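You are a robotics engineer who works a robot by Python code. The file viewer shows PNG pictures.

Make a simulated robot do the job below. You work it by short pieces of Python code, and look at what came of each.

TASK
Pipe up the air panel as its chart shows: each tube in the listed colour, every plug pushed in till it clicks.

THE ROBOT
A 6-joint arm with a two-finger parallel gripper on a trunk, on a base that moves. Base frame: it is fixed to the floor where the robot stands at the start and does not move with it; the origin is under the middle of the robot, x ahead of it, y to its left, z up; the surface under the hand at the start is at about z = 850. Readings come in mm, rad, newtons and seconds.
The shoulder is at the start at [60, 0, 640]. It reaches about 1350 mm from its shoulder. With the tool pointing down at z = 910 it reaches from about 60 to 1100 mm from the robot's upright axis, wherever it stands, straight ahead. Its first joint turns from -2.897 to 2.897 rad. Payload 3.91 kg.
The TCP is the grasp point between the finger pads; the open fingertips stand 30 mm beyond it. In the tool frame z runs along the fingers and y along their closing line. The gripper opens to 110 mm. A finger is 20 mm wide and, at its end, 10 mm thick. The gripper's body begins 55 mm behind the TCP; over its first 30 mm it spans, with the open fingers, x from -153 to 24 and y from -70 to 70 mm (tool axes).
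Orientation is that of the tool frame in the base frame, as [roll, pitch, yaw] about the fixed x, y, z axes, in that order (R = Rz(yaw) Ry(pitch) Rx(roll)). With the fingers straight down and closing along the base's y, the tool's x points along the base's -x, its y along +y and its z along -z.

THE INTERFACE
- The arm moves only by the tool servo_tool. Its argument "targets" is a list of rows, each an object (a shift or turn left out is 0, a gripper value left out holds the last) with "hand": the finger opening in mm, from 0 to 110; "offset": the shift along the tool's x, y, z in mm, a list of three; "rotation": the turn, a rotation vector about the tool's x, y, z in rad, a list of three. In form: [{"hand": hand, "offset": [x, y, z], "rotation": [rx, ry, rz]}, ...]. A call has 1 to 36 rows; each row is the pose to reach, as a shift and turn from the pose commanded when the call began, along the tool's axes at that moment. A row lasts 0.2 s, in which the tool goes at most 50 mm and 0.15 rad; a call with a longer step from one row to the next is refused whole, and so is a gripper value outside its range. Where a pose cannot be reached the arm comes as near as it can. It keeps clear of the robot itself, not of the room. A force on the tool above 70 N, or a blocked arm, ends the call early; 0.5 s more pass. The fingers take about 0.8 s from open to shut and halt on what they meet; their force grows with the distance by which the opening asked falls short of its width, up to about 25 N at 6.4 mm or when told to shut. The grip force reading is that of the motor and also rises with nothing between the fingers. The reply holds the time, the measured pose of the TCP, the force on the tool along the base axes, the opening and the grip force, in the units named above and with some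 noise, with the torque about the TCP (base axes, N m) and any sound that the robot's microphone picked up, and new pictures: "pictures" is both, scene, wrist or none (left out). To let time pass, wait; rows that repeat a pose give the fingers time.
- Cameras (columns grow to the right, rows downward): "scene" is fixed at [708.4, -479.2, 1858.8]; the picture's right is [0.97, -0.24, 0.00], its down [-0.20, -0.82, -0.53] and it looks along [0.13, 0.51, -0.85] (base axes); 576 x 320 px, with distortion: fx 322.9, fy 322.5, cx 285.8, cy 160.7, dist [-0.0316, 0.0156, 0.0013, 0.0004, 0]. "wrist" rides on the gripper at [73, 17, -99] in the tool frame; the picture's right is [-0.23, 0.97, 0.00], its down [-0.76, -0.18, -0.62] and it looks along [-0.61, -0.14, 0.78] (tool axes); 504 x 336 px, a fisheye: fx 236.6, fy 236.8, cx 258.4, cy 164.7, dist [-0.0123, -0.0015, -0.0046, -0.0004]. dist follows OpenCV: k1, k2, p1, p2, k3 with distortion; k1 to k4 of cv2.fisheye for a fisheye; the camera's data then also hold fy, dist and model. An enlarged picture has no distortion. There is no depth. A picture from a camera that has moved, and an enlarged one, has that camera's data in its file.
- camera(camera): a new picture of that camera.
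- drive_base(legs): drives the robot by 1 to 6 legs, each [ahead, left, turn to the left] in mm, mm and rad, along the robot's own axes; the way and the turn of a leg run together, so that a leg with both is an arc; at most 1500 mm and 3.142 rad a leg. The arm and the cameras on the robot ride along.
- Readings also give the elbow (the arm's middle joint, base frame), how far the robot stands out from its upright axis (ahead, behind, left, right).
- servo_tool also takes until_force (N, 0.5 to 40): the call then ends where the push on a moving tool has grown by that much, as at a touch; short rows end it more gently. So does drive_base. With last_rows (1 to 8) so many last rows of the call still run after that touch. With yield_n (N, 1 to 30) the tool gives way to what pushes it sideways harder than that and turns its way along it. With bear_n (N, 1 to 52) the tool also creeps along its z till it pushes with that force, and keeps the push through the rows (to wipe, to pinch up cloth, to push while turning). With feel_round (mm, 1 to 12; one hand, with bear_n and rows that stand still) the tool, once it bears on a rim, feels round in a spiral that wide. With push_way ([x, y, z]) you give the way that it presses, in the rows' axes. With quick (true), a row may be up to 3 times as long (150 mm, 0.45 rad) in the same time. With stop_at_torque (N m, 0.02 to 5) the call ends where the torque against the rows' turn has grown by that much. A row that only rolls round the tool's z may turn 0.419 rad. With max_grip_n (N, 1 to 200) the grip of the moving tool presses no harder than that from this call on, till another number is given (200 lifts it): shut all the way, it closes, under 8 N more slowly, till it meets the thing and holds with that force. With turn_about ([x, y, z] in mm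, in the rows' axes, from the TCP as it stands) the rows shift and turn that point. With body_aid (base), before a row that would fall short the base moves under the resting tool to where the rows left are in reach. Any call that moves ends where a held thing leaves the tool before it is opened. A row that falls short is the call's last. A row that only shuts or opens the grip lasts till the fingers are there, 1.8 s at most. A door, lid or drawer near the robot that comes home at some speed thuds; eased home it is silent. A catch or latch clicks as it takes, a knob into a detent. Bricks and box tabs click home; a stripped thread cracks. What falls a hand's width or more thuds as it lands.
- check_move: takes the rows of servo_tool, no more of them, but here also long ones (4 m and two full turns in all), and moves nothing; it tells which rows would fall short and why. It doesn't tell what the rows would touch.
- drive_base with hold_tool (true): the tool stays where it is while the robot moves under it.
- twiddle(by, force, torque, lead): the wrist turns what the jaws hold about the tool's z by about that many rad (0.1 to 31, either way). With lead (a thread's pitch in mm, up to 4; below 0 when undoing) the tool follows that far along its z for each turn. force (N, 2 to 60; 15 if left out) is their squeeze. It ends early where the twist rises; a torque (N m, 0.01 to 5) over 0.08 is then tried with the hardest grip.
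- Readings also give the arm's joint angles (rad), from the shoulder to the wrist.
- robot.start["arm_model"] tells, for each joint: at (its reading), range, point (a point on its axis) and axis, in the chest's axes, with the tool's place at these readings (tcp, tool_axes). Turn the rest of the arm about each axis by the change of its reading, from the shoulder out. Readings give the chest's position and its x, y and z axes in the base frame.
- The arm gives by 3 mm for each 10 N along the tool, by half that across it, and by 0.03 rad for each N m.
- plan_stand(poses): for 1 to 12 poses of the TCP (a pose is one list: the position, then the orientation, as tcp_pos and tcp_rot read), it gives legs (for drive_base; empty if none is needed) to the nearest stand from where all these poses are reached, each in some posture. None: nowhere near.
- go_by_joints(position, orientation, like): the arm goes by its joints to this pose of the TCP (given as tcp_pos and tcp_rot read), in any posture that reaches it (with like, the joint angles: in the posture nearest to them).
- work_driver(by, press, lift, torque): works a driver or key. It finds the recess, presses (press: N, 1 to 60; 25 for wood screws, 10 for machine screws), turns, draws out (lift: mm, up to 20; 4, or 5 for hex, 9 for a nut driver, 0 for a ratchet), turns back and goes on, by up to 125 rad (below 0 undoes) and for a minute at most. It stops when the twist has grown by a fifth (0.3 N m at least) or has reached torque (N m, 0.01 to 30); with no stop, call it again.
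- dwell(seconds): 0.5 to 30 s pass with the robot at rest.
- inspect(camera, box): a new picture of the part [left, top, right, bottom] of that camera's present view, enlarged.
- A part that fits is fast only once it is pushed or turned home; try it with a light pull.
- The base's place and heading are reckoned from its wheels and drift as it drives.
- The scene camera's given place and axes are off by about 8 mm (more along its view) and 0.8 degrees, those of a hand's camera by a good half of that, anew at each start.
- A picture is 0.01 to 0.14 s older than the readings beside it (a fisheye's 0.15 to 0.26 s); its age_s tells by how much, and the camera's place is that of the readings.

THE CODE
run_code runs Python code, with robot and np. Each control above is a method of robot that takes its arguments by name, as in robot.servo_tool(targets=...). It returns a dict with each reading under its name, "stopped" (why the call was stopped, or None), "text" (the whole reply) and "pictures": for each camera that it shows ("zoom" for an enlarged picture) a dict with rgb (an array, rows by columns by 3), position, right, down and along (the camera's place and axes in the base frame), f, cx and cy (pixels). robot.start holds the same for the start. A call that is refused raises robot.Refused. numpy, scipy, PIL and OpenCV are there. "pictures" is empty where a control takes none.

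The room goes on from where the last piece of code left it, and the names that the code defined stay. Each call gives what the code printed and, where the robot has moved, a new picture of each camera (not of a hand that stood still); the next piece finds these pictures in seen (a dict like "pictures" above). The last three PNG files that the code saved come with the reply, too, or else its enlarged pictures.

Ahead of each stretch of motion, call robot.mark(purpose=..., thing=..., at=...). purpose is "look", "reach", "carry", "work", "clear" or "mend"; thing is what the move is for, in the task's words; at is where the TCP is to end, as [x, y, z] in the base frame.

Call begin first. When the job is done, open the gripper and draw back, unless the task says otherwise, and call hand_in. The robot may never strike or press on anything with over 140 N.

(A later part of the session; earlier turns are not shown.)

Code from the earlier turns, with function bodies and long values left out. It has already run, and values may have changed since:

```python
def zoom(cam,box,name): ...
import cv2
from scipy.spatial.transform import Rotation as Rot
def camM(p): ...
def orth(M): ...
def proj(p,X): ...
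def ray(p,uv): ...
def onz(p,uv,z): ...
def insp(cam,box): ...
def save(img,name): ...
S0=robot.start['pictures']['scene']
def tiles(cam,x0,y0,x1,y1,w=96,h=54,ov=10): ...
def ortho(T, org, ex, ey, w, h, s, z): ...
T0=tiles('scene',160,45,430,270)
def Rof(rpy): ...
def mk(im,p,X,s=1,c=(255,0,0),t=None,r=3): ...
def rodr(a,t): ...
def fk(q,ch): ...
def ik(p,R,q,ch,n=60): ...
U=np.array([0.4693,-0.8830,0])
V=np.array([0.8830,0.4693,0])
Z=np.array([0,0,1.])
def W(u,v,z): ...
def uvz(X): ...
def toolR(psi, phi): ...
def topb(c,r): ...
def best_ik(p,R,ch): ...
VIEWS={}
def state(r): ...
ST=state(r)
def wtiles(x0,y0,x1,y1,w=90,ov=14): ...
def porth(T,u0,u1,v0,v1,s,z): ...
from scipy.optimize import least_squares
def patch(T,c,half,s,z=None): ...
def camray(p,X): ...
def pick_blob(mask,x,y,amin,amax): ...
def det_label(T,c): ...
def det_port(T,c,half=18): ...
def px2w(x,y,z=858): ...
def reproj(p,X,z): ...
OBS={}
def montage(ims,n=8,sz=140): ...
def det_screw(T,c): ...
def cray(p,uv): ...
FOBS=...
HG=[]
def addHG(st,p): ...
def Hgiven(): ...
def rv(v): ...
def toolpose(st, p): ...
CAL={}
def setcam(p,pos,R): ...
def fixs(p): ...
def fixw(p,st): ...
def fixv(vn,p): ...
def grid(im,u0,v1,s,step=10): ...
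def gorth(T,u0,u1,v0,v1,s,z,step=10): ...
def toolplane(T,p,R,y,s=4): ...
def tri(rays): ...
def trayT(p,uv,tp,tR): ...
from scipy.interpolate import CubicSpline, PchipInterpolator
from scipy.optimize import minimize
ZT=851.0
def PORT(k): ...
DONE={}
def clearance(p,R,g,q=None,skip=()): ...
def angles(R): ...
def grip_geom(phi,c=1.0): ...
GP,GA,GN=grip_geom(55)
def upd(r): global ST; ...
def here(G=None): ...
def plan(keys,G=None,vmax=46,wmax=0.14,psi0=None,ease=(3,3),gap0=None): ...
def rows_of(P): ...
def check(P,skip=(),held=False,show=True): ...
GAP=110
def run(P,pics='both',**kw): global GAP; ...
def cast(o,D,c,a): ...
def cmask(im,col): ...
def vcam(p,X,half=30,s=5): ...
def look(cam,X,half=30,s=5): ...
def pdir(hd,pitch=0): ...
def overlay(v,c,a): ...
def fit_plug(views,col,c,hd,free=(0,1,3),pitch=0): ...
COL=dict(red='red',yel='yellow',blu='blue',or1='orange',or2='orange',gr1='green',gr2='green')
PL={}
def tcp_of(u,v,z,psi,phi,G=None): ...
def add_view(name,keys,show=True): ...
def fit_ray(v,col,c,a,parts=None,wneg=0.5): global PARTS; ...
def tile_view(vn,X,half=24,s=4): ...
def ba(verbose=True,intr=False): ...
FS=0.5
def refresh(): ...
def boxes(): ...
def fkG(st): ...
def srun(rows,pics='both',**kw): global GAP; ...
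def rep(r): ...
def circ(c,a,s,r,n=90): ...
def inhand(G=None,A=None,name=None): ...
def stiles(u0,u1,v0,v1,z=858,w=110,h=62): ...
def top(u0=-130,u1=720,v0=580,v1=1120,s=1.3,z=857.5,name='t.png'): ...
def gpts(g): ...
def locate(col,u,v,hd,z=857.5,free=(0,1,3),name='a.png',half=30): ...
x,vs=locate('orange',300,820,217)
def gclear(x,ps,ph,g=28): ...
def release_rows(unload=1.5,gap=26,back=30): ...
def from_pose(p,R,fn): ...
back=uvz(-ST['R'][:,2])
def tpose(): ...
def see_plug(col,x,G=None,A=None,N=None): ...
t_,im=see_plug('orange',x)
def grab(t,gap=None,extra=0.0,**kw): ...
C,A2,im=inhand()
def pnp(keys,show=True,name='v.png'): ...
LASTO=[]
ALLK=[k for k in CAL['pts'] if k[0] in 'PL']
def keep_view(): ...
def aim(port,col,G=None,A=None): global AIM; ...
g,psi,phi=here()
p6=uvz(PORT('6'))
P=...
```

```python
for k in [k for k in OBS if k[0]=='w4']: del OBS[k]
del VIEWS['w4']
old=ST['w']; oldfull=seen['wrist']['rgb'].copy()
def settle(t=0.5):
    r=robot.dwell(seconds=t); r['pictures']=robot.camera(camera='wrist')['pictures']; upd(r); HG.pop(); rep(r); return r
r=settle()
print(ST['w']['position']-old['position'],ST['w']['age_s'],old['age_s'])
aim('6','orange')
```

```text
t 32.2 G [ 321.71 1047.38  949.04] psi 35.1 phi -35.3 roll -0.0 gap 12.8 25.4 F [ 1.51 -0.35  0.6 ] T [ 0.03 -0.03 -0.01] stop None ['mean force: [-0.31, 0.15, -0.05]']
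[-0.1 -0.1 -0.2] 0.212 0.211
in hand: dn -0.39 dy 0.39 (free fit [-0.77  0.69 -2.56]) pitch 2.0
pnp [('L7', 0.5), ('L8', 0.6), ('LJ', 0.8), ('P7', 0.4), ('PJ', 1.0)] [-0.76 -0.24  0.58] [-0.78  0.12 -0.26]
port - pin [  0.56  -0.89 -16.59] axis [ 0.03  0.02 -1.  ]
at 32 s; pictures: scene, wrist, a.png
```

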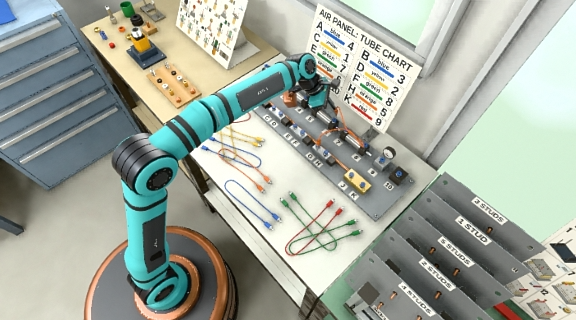

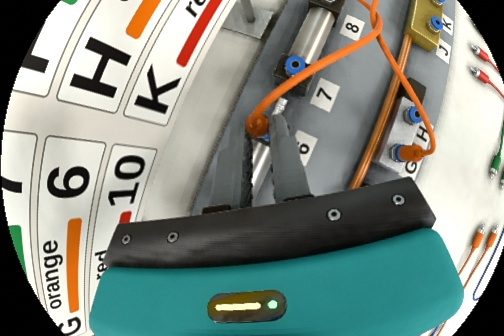

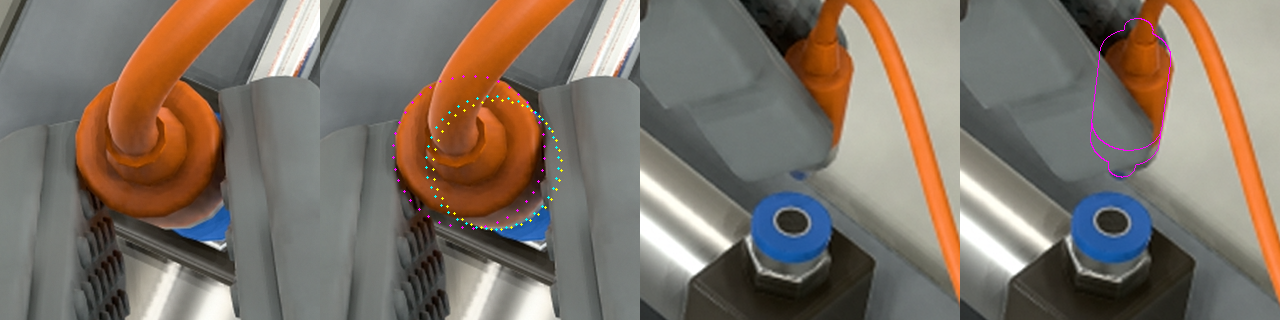

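```python
keep_view()
def push(port,force=20,over=14,psi=None):
    e=AIM['e']; lat=e*[1,1,0]; h=-e[2]; T_=ST['R'].T
    g,ps,ph=here()
    robot.mark(purpose='work',thing='push plug into port '+port,at=[float(t) for t in ST['p']+lat-Z*(h+8.5)])
    ds=[(h-4)*.45,h-4]+list(np.arange(h-1,h+over+1.9,2.0))
    z0=g[2]
    r=srun([(T_@(lat*min(1,(i+1)/1.5)-Z*d),0) for i,d in enumerate(ds)],until_force=force,pics='wrist')
    print('pin depth by model %.1f'%(z0-here()[0][2]-h),'SNAP' if 'snap' in r['text'] or 'click' in r['text'] else 'no snap')
    return r
r=push('6')
C,A2,im=inhand()
save(np.hstack([im,look('scene',PORT('6')+Z*10,32,5)['rgb']]),'a.png')
```

```text
t 35.5 G [ 323.46 1046.26  927.17] psi 35.1 phi -36.0 roll -0.0 gap 12.8 24.7 F [2.08 0.71 3.  ] T [-0.   -0.13 -0.02] stop stopped in row 11: the force on the tool changed by as much as was asked; the commanded pose now lies on the row's line, as far along as the tool got ['heard: snap', "stopped in row 11: the force on the tool changed by as much as was asked; the commanded pose now lies on the row's line, as far along as the tool got"]
pin depth by model 5.3 SNAP
in hand: dn -0.26 dy 0.39 (free fit [-0.48  0.54 -1.29]) pitch -2.5
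at 36 s; pictures: scene, wrist, a.png
```

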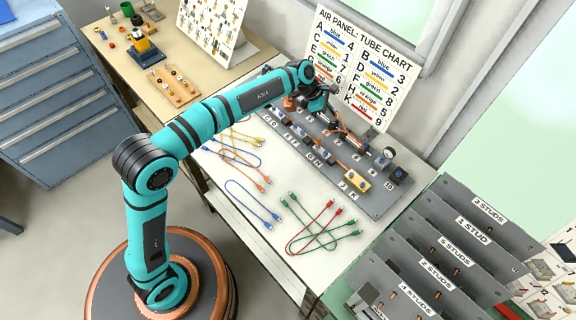

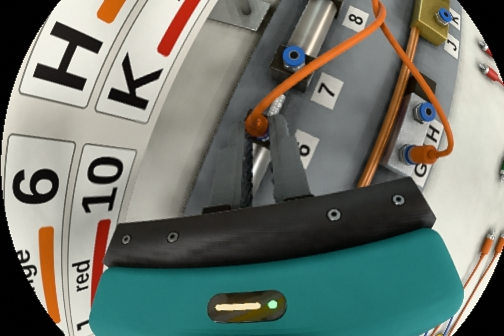

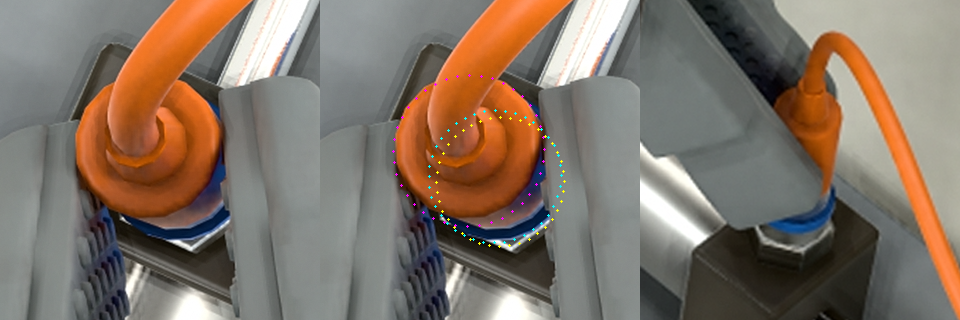

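```python
def pull(n=6.0):
    d=max(ST['F'][2],0)/3.0+n/3.3+0.4
    z0=here()[0][2]; T_=ST['R'].T
    r=srun([(T_@(Z*d),0),(T_@(Z*d),0),(T_@(Z*d),0)],pics='wrist'); return r,d
r,dp=pull()
_=top(150,720,640,1130,1.8)
save(insp('scene',[295,110,405,200])['rgb'],'b.png')
```

```text
t 36.2 G [ 323.79 1046.79  927.26] psi 35.0 phi -35.5 roll 0.3 gap 12.8 25.0 F [ 2.56  2.26 -5.  ] T [ 0.04 -0.    0.  ] stop None ['mean force: [3.36, -1.68, -4.2]']
at 36 s; pictures: scene, wrist, t.png, b.png
```

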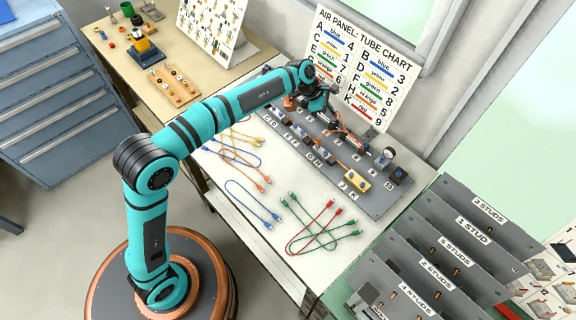

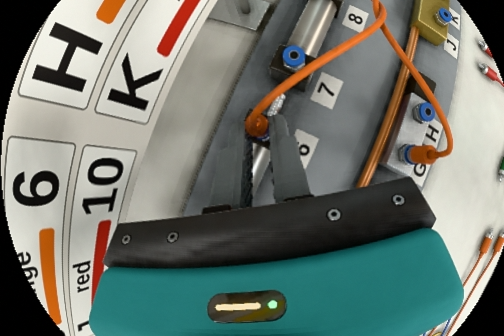

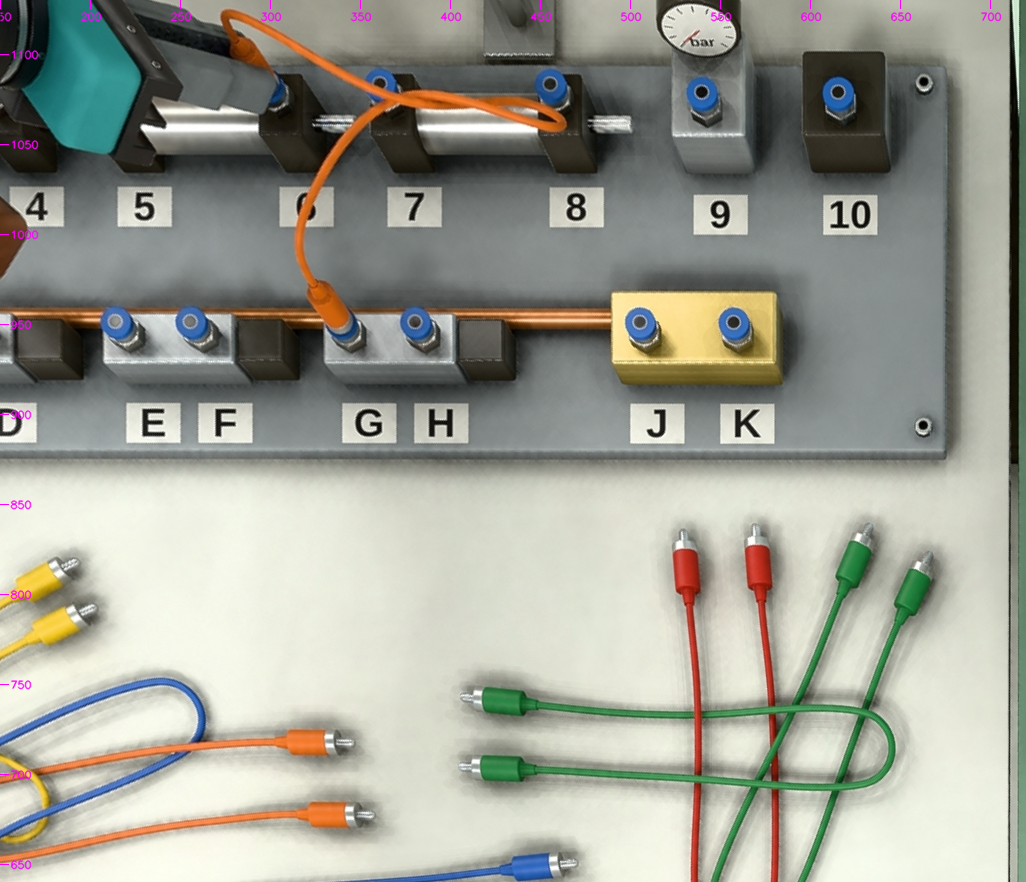

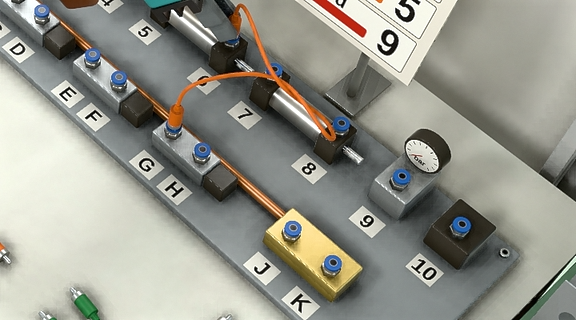

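```python
DONE['6']='or2a'
import matplotlib; matplotlib.use('Agg'); import matplotlib.pyplot as plt
def sampT(T,X,fn):
    best=np.zeros(len(X)); seen_=np.zeros(len(X),bool)
    for p in T:
        uv=proj(p,X); H,Wd=p['rgb'].shape[:2]; c=(X-p['position'])@p['along']
        ok=(uv[:,0]>0)&(uv[:,0]<Wd-1)&(uv[:,1]>0)&(uv[:,1]<H-1)&(c>0)
        M=fn(p['rgb']); ii=uv[ok].round().astype(int); best[ok]=np.maximum(best[ok],M[ii[:,1],ii[:,0]]); seen_|=ok
    return best,seen_
def carve(col,u0,u1,v0,v1,z0=880,z1=1080,st=2,wt=None):
    g=np.stack(np.meshgrid(np.arange(u0,u1,st),np.arange(v0,v1,st),np.arange(z0,z1,st),indexing='ij'),-1).reshape(-1,3)
    X=g[:,:1]*U+g[:,1:2]*V+g[:,2:]*Z
    Ts=stiles(u0-60,u1,v0,v1+80); fn=lambda im: cmask(im,col)*(cv2.cvtColor(im,cv2.COLOR_RGB2HSV)[...,1]>170)
    a,_=sampT(Ts,X,fn); k=a>.6; X=X[k]; g=g[k]
    b,_=sampT(wt or [fixw(ST['w'],dict(p=ST['p0'],R=ST['R0']))],X,fn); return g[b>.6]
def plot3(pts,name='a.png'):
    f,ax=plt.subplots(1,1,figsize=(9,5)); s=ax.scatter(pts[:,0],pts[:,1],c=pts[:,2],s=6,cmap='jet'); plt.colorbar(s)
    for k,X in CAL['pts'].items():
        if k[0]=='P': c=uvz(X); ax.add_patch(plt.Circle(c[:2],8,fill=False)); ax.text(c[0]+8,c[1]-14,k[1:])
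    ax.set_aspect('equal'); ax.set_xlim(pts[:,0].min()-60,pts[:,0].max()+80); ax.set_ylim(880,1110); f.savefig(name,dpi=90); plt.close(f)
plot3(carve('orange',300,540,900,1100))
```

```text
Traceback (most recent call last):
  File "code37", line 3, in <module>
    import matplotlib; matplotlib.use('Agg'); import matplotlib.pyplot as plt
    ^^^^^^^^^^^^^^^^^
ModuleNotFoundError: No module named 'matplotlib'
at 36 s; pictures: none, as the robot has not moved
```

```python
DONE['6']='or2a'
def sampT(T,X,fn):
    best=np.zeros(len(X)); seen_=np.zeros(len(X),bool)
    for p in T:
        uv=proj(p,X); H,Wd=p['rgb'].shape[:2]; c=(X-p['position'])@p['along']
        ok=(uv[:,0]>0)&(uv[:,0]<Wd-1)&(uv[:,1]>0)&(uv[:,1]<H-1)&(c>0)
        M=fn(p['rgb']); ii=uv[ok].round().astype(int); best[ok]=np.maximum(best[ok],M[ii[:,1],ii[:,0]]); seen_|=ok
    return best,seen_
def carve(col,u0,u1,v0,v1,z0=890,z1=1080,st=2,wt=None):
    g=np.stack(np.meshgrid(np.arange(u0,u1,st),np.arange(v0,v1,st),np.arange(z0,z1,st),indexing='ij'),-1).reshape(-1,3)
    X=g[:,:1]*U+g[:,1:2]*V+g[:,2:]*Z
    Ts=stiles(u0-60,u1,v0,v1+80); fn=lambda im: cmask(im,col)*(cv2.cvtColor(im,cv2.COLOR_RGB2HSV)[...,1]>170)
    a,_=sampT(Ts,X,fn); k=a>.6; X=X[k]; g=g[k]
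    b,_=sampT(wt or [fixw(ST['w'],dict(p=ST['p0'],R=ST['R0']))],X,fn); return g[b>.6]
def plot3(pts,u0,u1,name='a.png',s=2.5):
    im=np.full((int(240*s),int((u1-u0)*s),3),255,np.uint8); xy=lambda c:(int((c[0]-u0)*s),int((1120-c[1])*s))
    for k,X in CAL['pts'].items():
        if k[0]=='P': c=uvz(X); cv2.circle(im,xy(c),int(8*s),(0,0,0),1); cv2.putText(im,k[1:],xy(c+[9,-12,0]),0,.5,(0,0,0),1)
    cm=cv2.applyColorMap(np.arange(256,dtype=np.uint8)[None],cv2.COLORMAP_JET)[0][:,::-1]
    col=lambda z:tuple(int(t) for t in cm[int(np.clip((z-890)/160*255,0,255))])
    for c in pts[np.argsort(pts[:,2])]: cv2.circle(im,xy(c),2,col(c[2]),-1)
    for i,z in enumerate(range(900,1051,25)): cv2.putText(im,str(z),(40+50*i,im.shape[0]-8),0,.5,col(z),2)
    save(grid(im,u0,1120,s,50),name)
plot3(carve('orange',300,540,900,1100),260,600)
```

```text
at 36 s; pictures: a.png
```

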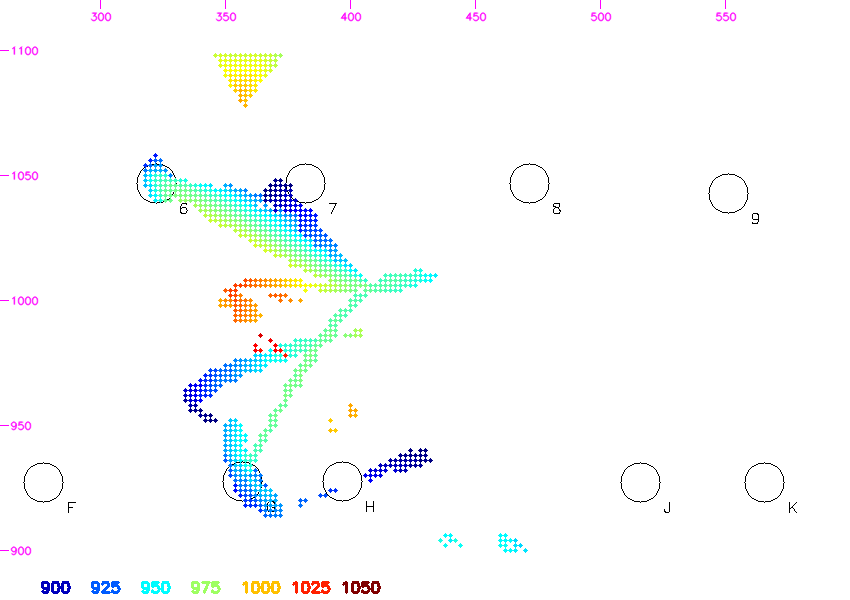

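```python
LOOSE={'w0':np.array([3,3,.8]),'w2':np.array([1,1,3.]),'w3':np.array([1.5,2.5,2.5])}
def ba(verbose=True,intr=False):
    ht,hR=Hgiven()
    wv=sorted({v for v,k in OBS if v!='s'}); keys=sorted({k for v,k in OBS})
    TPs={v:toolpose(VIEWS[v]['st'],VIEWS[v]['full']) for v in wv}
    sR=orth(camM(S0)).T; sp=np.array(S0['position'])
    X0=[CAL['pts'][k] for k in keys]
    n0=14+6*len(wv); x0=np.r_[np.zeros(n0),np.ravel(X0)]; ki={k:i for i,k in enumerate(keys)}
    x0[:3]=CAL['scene'][0]-sp; x0[3:6]=Rot.from_matrix(sR.T@CAL['scene'][1]).as_rotvec(); x0[6:9]=CAL['he'][0]-ht; x0[9:12]=Rot.from_matrix(hR.T@CAL['he'][1]).as_rotvec()
    groups=[([k for k in keys if k[0]=='L'],.1),(['P'+c for c in 'ABCDEFGHJK'],.1),(['P'+c for c in '12345678'],.1),([k for k in keys if k[0]=='G'],.4)]
    def unpack(x):
        cams={'s':(sp+x[:3],sR@rv(x[3:6]))}; t=ht+x[6:9]; R=hR@rv(x[9:12])
        for i,v in enumerate(wv):
            d=x[12+6*i:18+6*i]; p,Rt=TPs[v]; p=p+d[:3]; Rt=rv(d[3:])@Rt; cams[v]=(p+Rt@t,Rt@R)
        return cams,t,R,x[n0:].reshape(-1,3)
    ol=list(OBS.items()); vn=['s']+wv
    ov=np.array([vn.index(v) for (v,k),d in ol]); ok=np.array([ki[k] for (v,k),d in ol]); od=np.array([d for _,d in ol])
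    base=np.array([0.4 if k[0]=='G' else 0.12 for (v,k),d in ol])
    fP=np.array([P for P,d in FOBS]); fd=np.array([d for P,d in FOBS])
    def scale(d,e):
        th=np.arccos(d[:,2]); t2=th*(1+e); s_=np.sin(t2)/np.maximum(np.sin(th),1e-9); return np.c_[d[:,0]*s_,d[:,1]*s_,np.cos(t2)]
    def res(x,show=False):
        cams,t,R,X=unpack(x); cp=np.array([cams[v][0] for v in vn])[ov]; cR=np.array([cams[v][1] for v in vn])[ov]
        c=np.einsum('nji,nj->ni',cR,X[ok]-cp); n=np.linalg.norm(c,axis=1)
        e=np.cross(c,scale(od,np.where(ov==0,x[n0-2],x[n0-1]))); r=[(e/(base+n*np.where(ov==0,.0002,.0006))[:,None]).ravel()]
        ef=np.cross((fP-t)@R,scale(fd,x[n0-1])); r.append(ef.ravel()/FS)
        if show: print([(v,k,round(float(m),1)) for ((v,k),d),m in zip(ol,np.linalg.norm(e,axis=1)) if m>0.7],'fingers',np.linalg.norm(ef,axis=1))
        r+=[x[:3]/10,x[3:6]/0.012,x[6:9]/5,x[9:12]/0.007,x[n0-2:n0]/(0.02 if intr else 1e-5)]
        for i,v in enumerate(wv):
            d=x[12+6*i:18+6*i]; r+=[d[:3]/LOOSE.get(v,0.7),d[3:]/(0.003 if v in LOOSE else 0.0012)]
        for g,sg in groups:
            zz=np.array([X[ki[k],2] for k in g if k in ki]); r.append((zz-zz.mean())/sg)
        for k in('P9','P10'): r.append([(X[ki[k],2]-X[ki['P8'],2])/1.0])
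        ud=X[ki['LK']]-X[ki['LA']]; ud/=np.linalg.norm(ud)
        r.append([(X[ki['P'+a]]-X[ki['L'+a]])@ud/0.3 for a in 'A B C D E F G H J K 9 10 1 2 3 4 5 6 7 8'.split()])
        r.append([(X[ki['S1'],2]-865)/10])
        return np.concatenate(r)
    s=least_squares(res,x0,loss='soft_l1',x_scale=np.r_[np.tile([1,1,1,.002,.002,.002],2+len(wv)),.002,.002,np.ones(3*len(keys))],max_nfev=25)
    cams,t,R,X=unpack(s.x)
    if not intr: CAL.update(pts={k:X[i] for k,i in ki.items()},scene=cams['s'],he=(t,R),cams=cams); refresh()
    if verbose:
        res(s.x,True); print('cost %.1f'%s.cost,'he',t,np.degrees(s.x[9:12]),'views',{v:s.x[12+6*i:15+6*i].round(1).tolist() for i,v in enumerate(wv)})
        print({k:uvz(X[ki[k]]).round(1).tolist() for k in('PA','PG','PK','P1','P6','P8','P9','P10','Gor2b')})
pnp(ALLK); keep_view(); ba()
def boxes():
    c={k[1:]:uvz(X) for k,X in CAL['pts'].items() if k[0]=='P'}; vv=c['E'][1]; vc=c['5'][1]; zv=c['E'][2]; zc=c['5'][2]
    B={'table':([-130,578,700],[715,1186,ZT]),'panel':([-97,873,ZT],[675,1096,863]),'valves':([-16,vv-14,ZT],[c['H'][0]+45,vv+21,zv-14]),'jk':([c['J'][0]-17,vv-20,ZT],[c['K'][0]+28,vv+20,zv-14]),
       'cyl':([-78,vc-17,ZT],[c['8'][0]+38,vc+17,zc-14]),'reg':([c['9'][0]-22,vc-25,ZT],[c['10'][0]+25,vc+25,zc-14]),'gauge':([c['9'][0]-23,vc+18,ZT],[c['9'][0]+23,vc+50,960]),'left':([-900,580,700],[-135,1190,875]),'studs':([728,560,700],[1300,1200,1030]),'wall':([-900,1186,0],[1300,1400,2000])}
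    for k,X in c.items():
        B['P'+k]=([X[0]-8,X[1]-8,ZT],[X[0]+8,X[1]+8,X[2]+(26 if k in DONE else 0)])
        if k in DONE: B['R'+k]=([X[0]-3,X[1]-3,ZT],[X[0]+3,X[1]+3,X[2]+37])
    for n,x_ in PL.items():
        if n not in DONE.values() and n not in HELD: B[n]=([x_[0]-13,x_[1]-13,ZT],[x_[0]+13,x_[1]+13,ZT+14])
    return B
HELD=set()
def plan(keys,G=None,vmax=42,wmax=0.14,psi0=None,gap0=None,start=None,hold=2,ein=(.3,.65),eout=(.65,.35,.14,.04)):
    G=GP if G is None else G
    p_,R_=start or (ST['p'],ST['R']); psi,phi=angles(R_); g=uvz(p_+R_@G)
    ref=keys[0][3] if psi0 is None else psi0
    psi+=360*round((ref-psi)/360)
    K=np.array([np.r_[g,psi,phi,GAP if gap0 is None else gap0]]+[np.array(k,float) for k in keys])
    Rres=Rot.from_matrix(toolR(psi,phi).T@R_).as_rotvec()
    d=np.maximum(np.linalg.norm(np.diff(K[:,:3],axis=0),axis=1)/vmax,np.radians(np.linalg.norm(np.diff(K[:,3:5],axis=0),axis=1))/wmax)
    t=np.r_[0,np.cumsum(np.maximum(d,1e-3)**0.7)]
    sp=PchipInterpolator(t,K); tt=np.linspace(0,t[-1],400); D=sp(tt)
    def pose(k,f):
        R=toolR(k[3],k[4])@rv(Rres*(1-f)); return W(*k[:3])-R@G,R
    PS=[pose(k,x/t[-1]) for k,x in zip(D,tt)]
    c=np.r_[0,np.cumsum([max(np.linalg.norm(b[0]-a[0])/vmax,np.linalg.norm(Rot.from_matrix(a[1].T@b[1]).as_rotvec())/wmax,1e-7) for a,b in zip(PS,PS[1:])])]
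    n=max(0,int(np.ceil(c[-1]-sum(ein)-sum(eout)))); w=np.r_[ein,np.ones(n),eout]
    ts=np.interp(np.cumsum(w)/w.sum()*c[-1],c,tt)
    P=[pose(sp(x),x/t[-1])+(float(np.clip(sp(x)[5],0,110)),) for x in ts]
    return P+[P[-1]]*hold
def leave(keys,gap=26,back=28,unload=None,**kw):
    """ease off the pull, open, draw back along the fingers and go on through keys"""
    un=max(-ST['F'][2],0)/3.5 if unload is None else unload
    p_=ST['p']-Z*un; R_=ST['R']; g,psi,phi=here(); psi+=360*round((kw.get('psi0',keys[0][3])-psi)/360)
    b=g+uvz(-R_[:,2])*back
    return [(p_,R_,0),(p_,R_,gap)]+plan([(*b,psi,phi,gap)]+list(keys),start=(p_,R_),gap0=gap,**kw)
def run(P,pics='both',**kw):
    global GAP
    assert len(P)<=36,len(P)
    r=robot.servo_tool(targets=rows_of(P),pictures=pics,**kw); upd(r); GAP=P[-1][2]; rep(r); return r
def relocate(n,guess=None,**kw):
    x_=PL[n] if guess is None else np.r_[guess[0],guess[1],PL[n][2],guess[2],0]
    x,vs=locate(COL[n[:3]],x_[0],x_[1],x_[3],z=x_[2],**kw); PL[n]=x; CAL['pts'].pop('_',None); MOVED.add(n); return x
MOVED=set()
def refresh():
    for n in PL:
        if 'G'+n in CAL['pts'] and n not in MOVED: PL[n][:3]=uvz(CAL['pts']['G'+n])
x=relocate('gr1a'); HELD={'gr1a'}; ps=x[3]-180
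P=leave([(310,900,1010,22,-5,28),(x[0]-8,x[1]+12,930,ps+2,46,28),(x[0],x[1],x[2]+11,ps,55,28)]); check(P[3:]); print(gclear(x,ps,55))
def iclear(port,ps,ph=-35):
    G=grip_geom(ph+90)[0]; R=toolR(ps,ph); p=PORT(port)+Z*12.5-R@G; m,q=best_ik(p,R,ST['ch']); c=clearance(p,R,24,q)
    print(port,ps,ph,'margin %.2f'%m,q,{k:(round(float(a),1),b) for k,(a,b) in c.items() if k in('body','lamp','wrist','cam','forearm') and a<30})
for ps_ in(35,50,60,66,100,110): iclear('7',ps_)
```

```text
pnp [('L7', 0.7), ('L8', 0.4), ('P7', 0.4), ('PH', 0.2), ('PJ', 0.4)] [-1.82 -0.64  0.13] [-0.25  0.17 -0.55]
[] fingers [0.62 0.51 0.23 0.29]
cost 11.7 he [  77.     15.   -103.75] [0.05 0.66 0.19] views {'w0': [0.4, -0.6, -0.2], 'w1': [-0.2, 0.0, -0.1], 'w2': [1.8, -1.1, -0.5], 'w3': [-0.0, -0.3, 0.2], 'w4': [0.1, -0.1, 0.5], 'w5': [-0.6, 0.6, -0.2]}
{'PA': [-0.6, 928.4, 900.7], 'PG': [358.0, 927.6, 900.7], 'PK': [567.3, 927.0, 900.7], 'P1': [-65.1, 1048.2, 910.7], 'P6': [323.5, 1047.0, 910.7], 'P8': [473.0, 1046.9, 910.7], 'P9': [552.7, 1042.6, 910.7], 'P10': [624.5, 1042.5, 910.7], 'Gor2b': [300.2, 787.6, 856.5]}
green [429.11 740.43 856.51 174.08   0.  ] -159
19 rows; joint margin 0.34 max dq 0.12 min|q5| 1.13 end q [ 0.12  0.12  1.95  0.8   1.65 -2.26] {'finger': (0.4, 'gr1b', 18), 'body': (34.3, 'redRa', 18), 'lamp': (51.8, 'PD', 0), 'cam': (18.4, 'table', 16), 'wrist': (72.4, 'table', 18), 'forearm': (51.2, 'studs', 18)}
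{'body': (23.5, 'redRa'), 'lamp': (151.8, 'gr1b'), 'cam': (7.4, 'table'), 'wrist': (61.4, 'table')}
7 35 -35 margin 0.98 [-0.47  0.29  1.52 -0.58  1.02 -1.97] {'lamp': (17.7, 'PE')}
7 50 -35 margin 0.74 [-0.44  0.24  1.58 -0.48  0.86 -2.26] {'lamp': (17.7, 'PE')}
7 60 -35 margin 0.50 [-0.41  0.22  1.61 -0.36  0.78 -2.5 ] {'lamp': (20.3, 'PE')}
7 66 -35 margin 0.34 [-0.39  0.21  1.62 -0.28  0.74 -2.67] {'lamp': (25.4, 'PF')}
7 100 -35 margin 0.41 [-0.28  0.22  1.62  0.32  0.75  2.59] {}
7 110 -35 margin 0.67 [-0.25  0.24  1.59  0.44  0.83  2.34] {}
at 36 s; pictures: a.png
```

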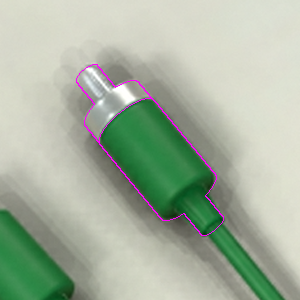

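```python
ZT=850.0
robot.mark(purpose='reach',thing='green tube, first plug',at=tcp_of(x[0],x[1],x[2],ps,55))
r=run(P)
t_,im=see_plug('green',x); save(im,'a.png')
```

```text
t 41.1 G [428.52 737.71 868.75] psi -5.9 phi 55.3 roll 0.1 gap 28.1 0.1 F [-0.32 -0.17  0.4 ] T [ 0.03 -0.01 -0.05] stop None ['mean force: [-0.09, -0.25, -0.12]']
plug seen at [429.53 740.24 853.94] from grip: down 14.8 y -2.6 ahead -0.8
at 41 s; pictures: scene, wrist, a.png
```

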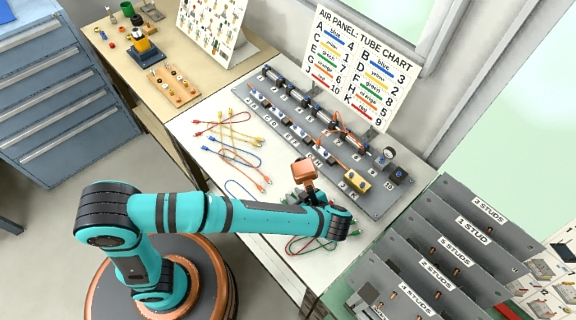

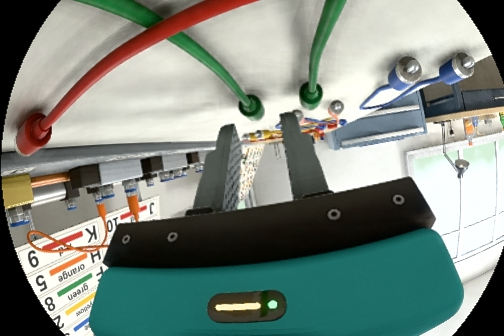

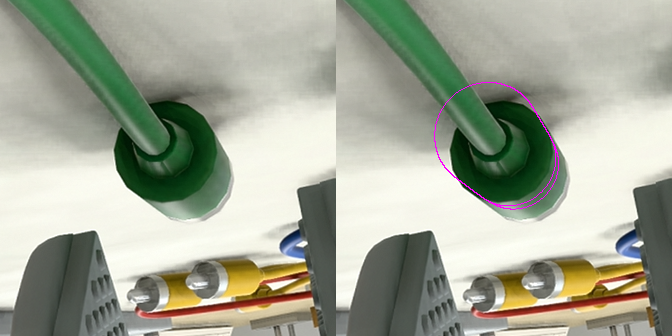

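```python
def see_plug(col,x,G=None,A=None,N=None,rng=6):
    G=GP if G is None else G; A=GA if A is None else A; N=GN if N is None else N
    c0=W(*x[:3]); a=pdir(x[3],x[4]); v=look('wrist',c0,20,8); im=cv2.GaussianBlur(v['rgb'],(0,0),1.0).astype(np.float32); M=cv2.GaussianBlur(cmask(v['rgb'],col).astype(np.float32),(0,0),1.5)
    def samp(I,X):
        uv=proj(v,X).astype(np.float32); return cv2.remap(I,uv[None,:,0].copy(),uv[None,:,1].copy(),cv2.INTER_LINEAR)[0]
    def sc(y):
        X,Nn=circ(c0+y[0]*v['right']+y[1]*v['down'],a,-12.4,6.85)
        return -(np.sqrt(np.linalg.norm(samp(im,X+Nn*.25)-samp(im,X-Nn*.25),axis=1))*(0.3+samp(M,X-Nn*1.0))).mean()
    b=min((sc([i,j]),i,j) for i in np.arange(-rng,rng+.1,.3) for j in np.arange(-rng,rng+.1,.3))
    y=minimize(sc,b[1:],method='Nelder-Mead',options=dict(initial_simplex=np.array(b[1:])+np.vstack([np.zeros(2),.2*np.eye(2)]))).x
    X=c0+y[0]*v['right']+y[1]*v['down']; tp,tR=tpose(); t=tR.T@(X-tp)-G
    print('plug seen at',uvz(X),'from grip: down %.1f y %.1f ahead %.1f'%(t@N,t[1],t@A)); return t,np.hstack([v['rgb'],overlay(v,X,a)])
t_,im=see_plug('green',x); save(im,'a.png')
TS=[fixs(p) for p in T0]
save(np.hstack([gorth(TS,500,670,580,790,3.6,856,50),gorth(TS,-70,290,600,870,2.8,856,50)]),'b.png')
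```

```text
plug seen at [428.76 738.93 856.47] from grip: down 12.3 y -1.3 ahead -0.2
at 41 s; pictures: a.png, b.png
```

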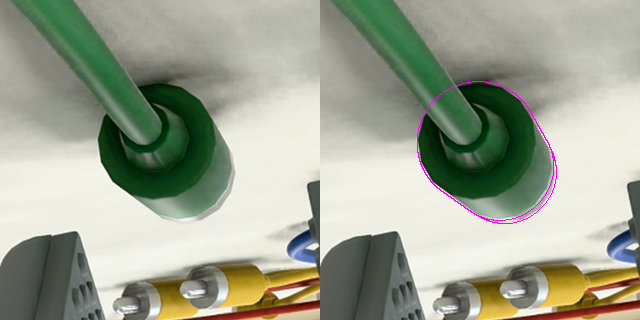

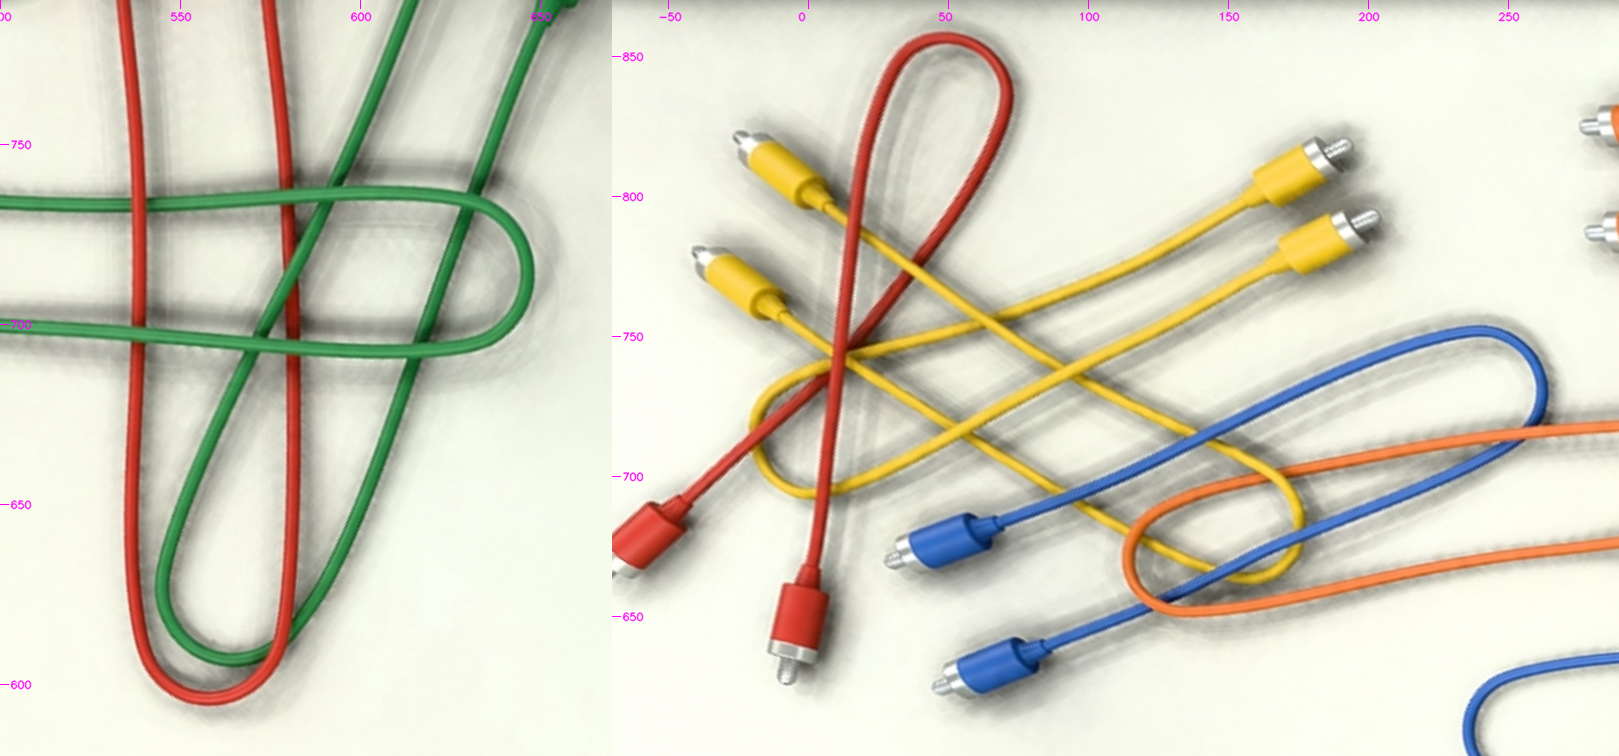

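```python
r=grab(t_,extra=0.2,pics='wrist')
C,A2,im=inhand(); save(im,'a.png')
```

```text
t 42.3 G [429.6  740.07 857.48] psi -6.0 phi 55.4 roll 0.2 gap 12.7 24.9 F [-0.24  1.03  0.5 ] T [-0.02 -0.01 -0.02] stop None []
in hand: dn -0.38 dy -0.14 (free fit [-0.08 -0.36  4.3 ]) pitch -0.5
at 42 s; pictures: scene, wrist, a.png
```

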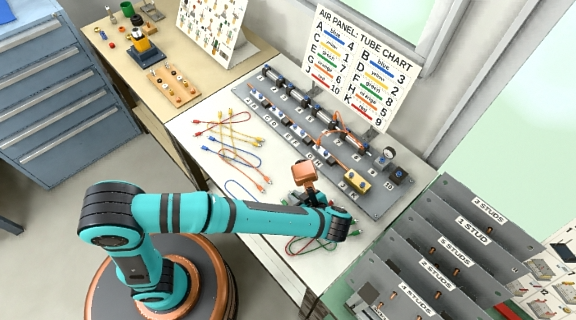

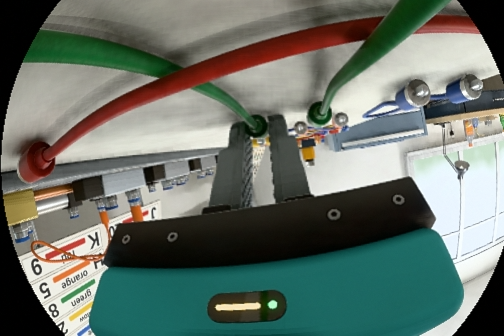

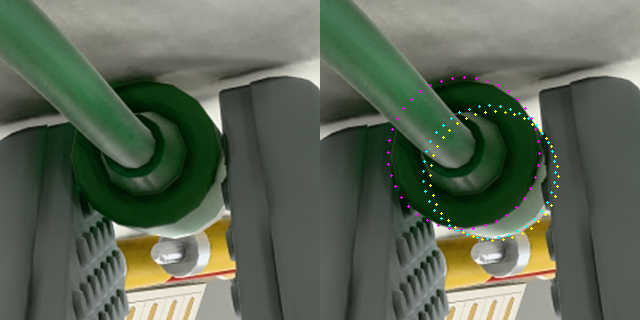

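```python
g,psi,phi=here(); p7=uvz(PORT('7'))
robot.mark(purpose='carry',thing='green tube plug to port 7',at=tcp_of(p7[0],p7[1],p7[2]+13,55,-35))
P=plan([(g[0]+2,g[1]+12,g[2]+40,psi+4,47,0),(432,880,985,30,-12,0)],vmax=34,hold=0,eout=(.6,.25)); check(P,held=True)
r=run(P)
_=top(250,720,560,1100,1.8)
```

```text
12 rows; joint margin 0.36 max dq 0.1 min|q5| 1.33 end q [-0.3   0.1   1.58 -0.17  1.33 -2.25] {'finger': (8.8, 'gr1b', 0), 'body': (36.0, 'redRa', 0), 'lamp': (154.6, 'RG', 11), 'cam': (22.2, 'table', 0), 'wrist': (74.6, 'studs', 0), 'forearm': (52.7, 'studs', 0)}
t 45.5 G [428.49 880.93 984.4 ] psi 30.0 phi -12.0 roll 0.1 gap 12.7 24.8 F [-0.51 -0.75  0.  ] T [ 0.01 -0.02  0.  ] stop None []
at 46 s; pictures: scene, wrist, t.png
```

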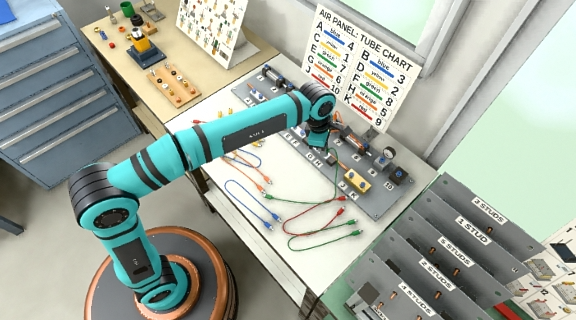

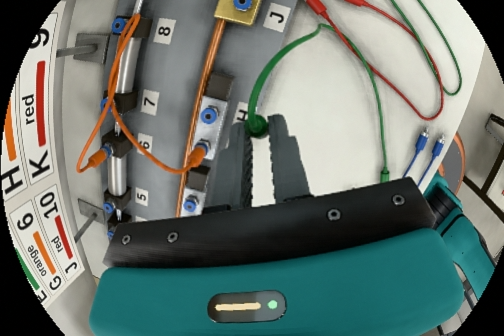

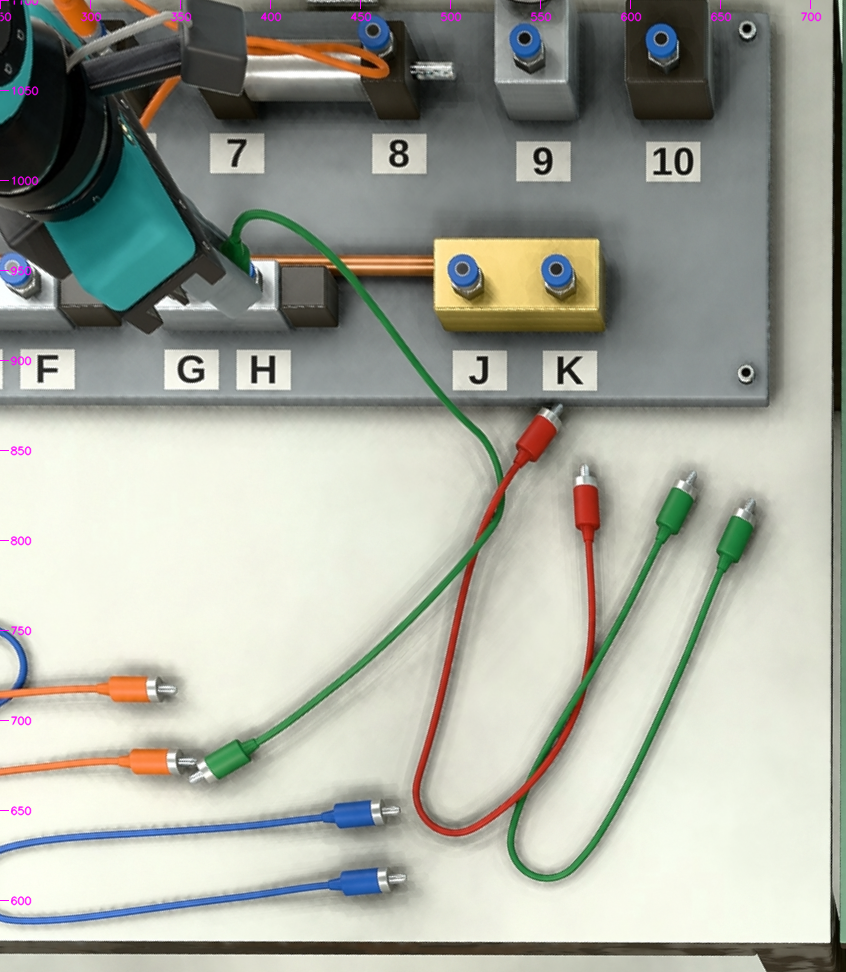

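```python
P=plan([(402,985,1004,48,-31,0),(p7[0]+2,p7[1]-1,990,55,-35,0),(p7[0],p7[1],p7[2]+21.5+15,55,-35,0)],vmax=34); check(P,held=True)
r=run(P)
aim('7','green')
_=top(250,720,560,1100,1.6)
```

```text
13 rows; joint margin 0.57 max dq 0.09 min|q5| 0.86 end q [-0.43  0.23  1.56 -0.41  0.86 -2.4 ] {'finger': (24.8, 'R6', 10), 'body': (59.2, 'R6', 12), 'lamp': (41.8, 'PE', 12), 'cam': (92.9, 'chart', 10), 'wrist': (107.8, 'RG', 10), 'forearm': (140.7, 'RG', 12)}
t 48.8 G [ 384.91 1047.74  949.29] psi 55.2 phi -35.3 roll -0.2 gap 12.7 25.2 F [ 0.3  -0.72  0.8 ] T [0.01 0.   0.02] stop None ['mean force: [0.06, -0.47, -0.14]']
in hand: dn -1.01 dy 0.56 (free fit [-1.07  0.62 -0.45]) pitch 3.0
pnp [('L10', 0.4), ('L9', 0.6), ('LJ', 0.4), ('LK', 0.5), ('P8', 0.4), ('PJ', 0.3), ('PK', 0.9)] [-0.34 -1.4   0.11] [-0.43 -0.12 -1.33]
port - pin [ -2.19   0.19 -17.23] axis [ 0.03  0.05 -1.  ]
at 49 s; pictures: scene, wrist, a.png, t.png
```

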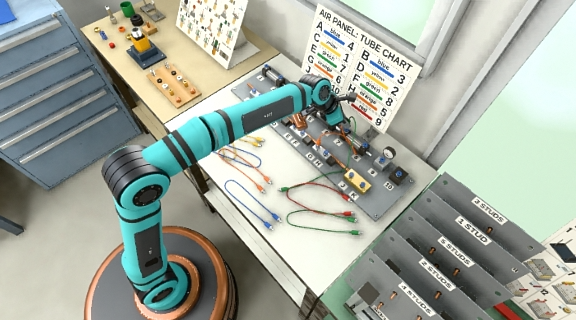

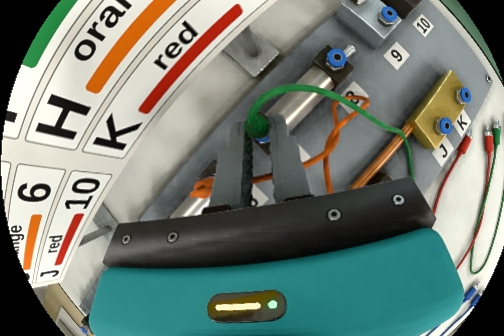

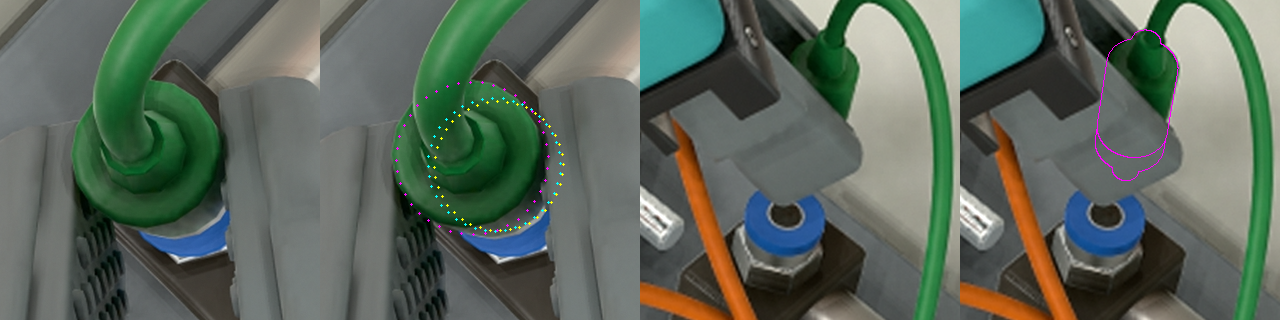

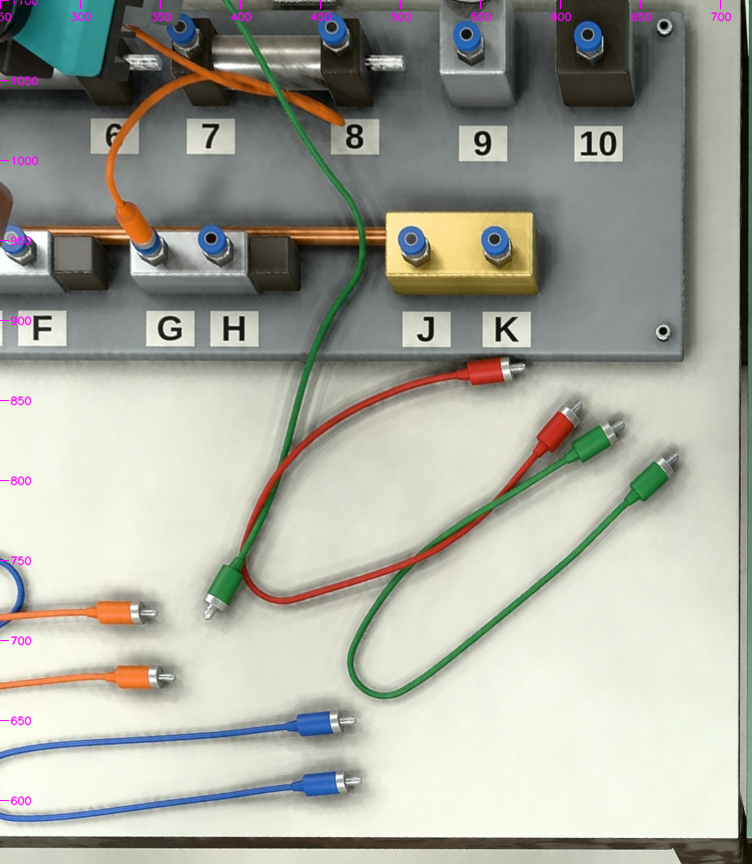

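```python
def inhand(G=None,A=None,col=None):
    G=GP if G is None else G; A=GA if A is None else A; col=col or CUR
    tp,tR=tpose(); N=np.cross(A,[0,1,0]); N*=np.sign(N@GN)
    v=look('wrist',tp+tR@G,16,10); im=cv2.GaussianBlur(v['rgb'],(0,0),1.0).astype(np.float32); M=cv2.GaussianBlur(cmask(v['rgb'],col).astype(np.float32),(0,0),1.5)
    def samp(I,X):
        uv=proj(v,X).astype(np.float32); return cv2.remap(I,uv[None,:,0].copy(),uv[None,:,1].copy(),cv2.INTER_LINEAR)[0]
    def edge(c,a,s,r,front):
        X,Nn=circ(c,a,s,r); vd=X-v['position']; vd/=np.linalg.norm(vd,axis=1)[:,None]
        g=np.linalg.norm(samp(im,X+Nn*.25)-samp(im,X-Nn*.25),axis=1)
        if front:
            w=((Nn*vd).sum(1)<-0.02)*(np.abs(Nn@tR[:,1])<0.55); return (np.sqrt(g)*w).sum()/max(w.sum(),1)
        return (np.sqrt(g)*(0.3+samp(M,X-Nn*1.0))).mean()
    sc=lambda dn,dy,r:edge(tp+tR@(G+N*dn+np.array([0,dy,0])),tR@A,-12.4,r,False)
    _,dn,dy,rr=max((sc(i,j,r),i,j,r) for i in np.arange(-4,4.1,.1) for j in(-.4,-.25,-.1,.05,.2) for r in(6.6,6.7,6.8,6.9,7.0))
    back=G+N*dn+np.array([0,dy,0])-A*12.4
    ps=np.arange(-12,12.1,.5); sco=[]
    for p_ in ps:
        A2=A*np.cos(np.radians(p_))+N*np.sin(np.radians(p_)); c=tp+tR@(back+A2*12.4); sco.append(edge(c,tR@A2,13,rr-.1,True)*(1-(p_/25)**2))
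    p0_=ps[int(np.argmax(sco))]; p_=np.sign(p0_)*max(0,abs(p0_)-1.5)
    A2=A*np.cos(np.radians(p_))+N*np.sin(np.radians(p_)); C=back+A2*12.4; out=v['rgb'].copy()
    for s_,cl in((-12.4,(255,0,255)),(13,(255,255,0))):
        for uv in proj(v,circ(tp+tR@C,tR@A2,s_,rr,40)[0]): cv2.circle(out,(int(round(uv[0])),int(round(uv[1]))),1,cl,-1)
    print('in hand: dn %.2f dy %.2f r %.1f pitch %.1f'%(dn,dy,rr,p0_))
    return C,A2,out
CUR='green'
aim('7','green'); keep_view()
```

```text
in hand: dn -0.50 dy 0.05 r 6.8 pitch -0.5
pnp [('L10', 0.4), ('L9', 0.6), ('LJ', 0.4), ('LK', 0.5), ('P8', 0.4), ('PJ', 0.3), ('PK', 0.9)] [-0.33 -1.4   0.11] [-0.41 -0.12 -1.32]
port - pin [ -1.05   0.94 -17.17] axis [ 0.    0.01 -1.  ]
at 49 s; pictures: a.png
```

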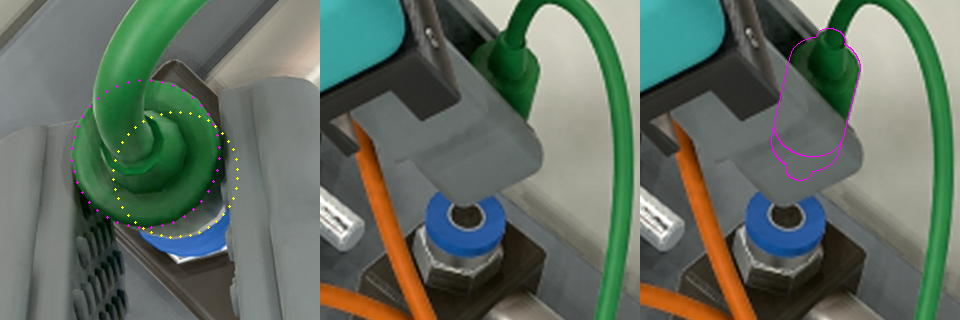

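```python
def seat(port,name,**kw):
    r=push(port,**kw)
    if 'snap' not in r['text']: return False
    r,_=pull()
    m=[l for l in r['text'].split('\n') if l.startswith('mean force')]
    fz=eval(m[0].split(':')[1])[2] if m else ST['F'][2]
    print('pull',fz)
    if fz<-2.5: DONE[port]=name; HELD.discard(name); return True
    return False
print(seat('7','gr1a'))
_=top(250,720,600,1100,1.9)
```

```text
t 51.5 G [ 383.19 1047.58  924.71] psi 55.2 phi -36.1 roll -0.2 gap 12.7 24.6 F [ 1.9   2.73 16.1 ] T [ 0.28 -0.19 -0.01] stop None ['heard: snap']
pin depth by model 7.4 SNAP
t 52.2 G [ 384.08 1047.5   923.8 ] psi 55.1 phi -35.2 roll -0.0 gap 12.7 24.8 F [-0.22 -1.69  0.3 ] T [-0.09 -0.03 -0.05] stop None ['mean force: [-2.34, -1.12, 3.02]']
pull 3.02
False
at 52 s; pictures: scene, wrist, t.png
```

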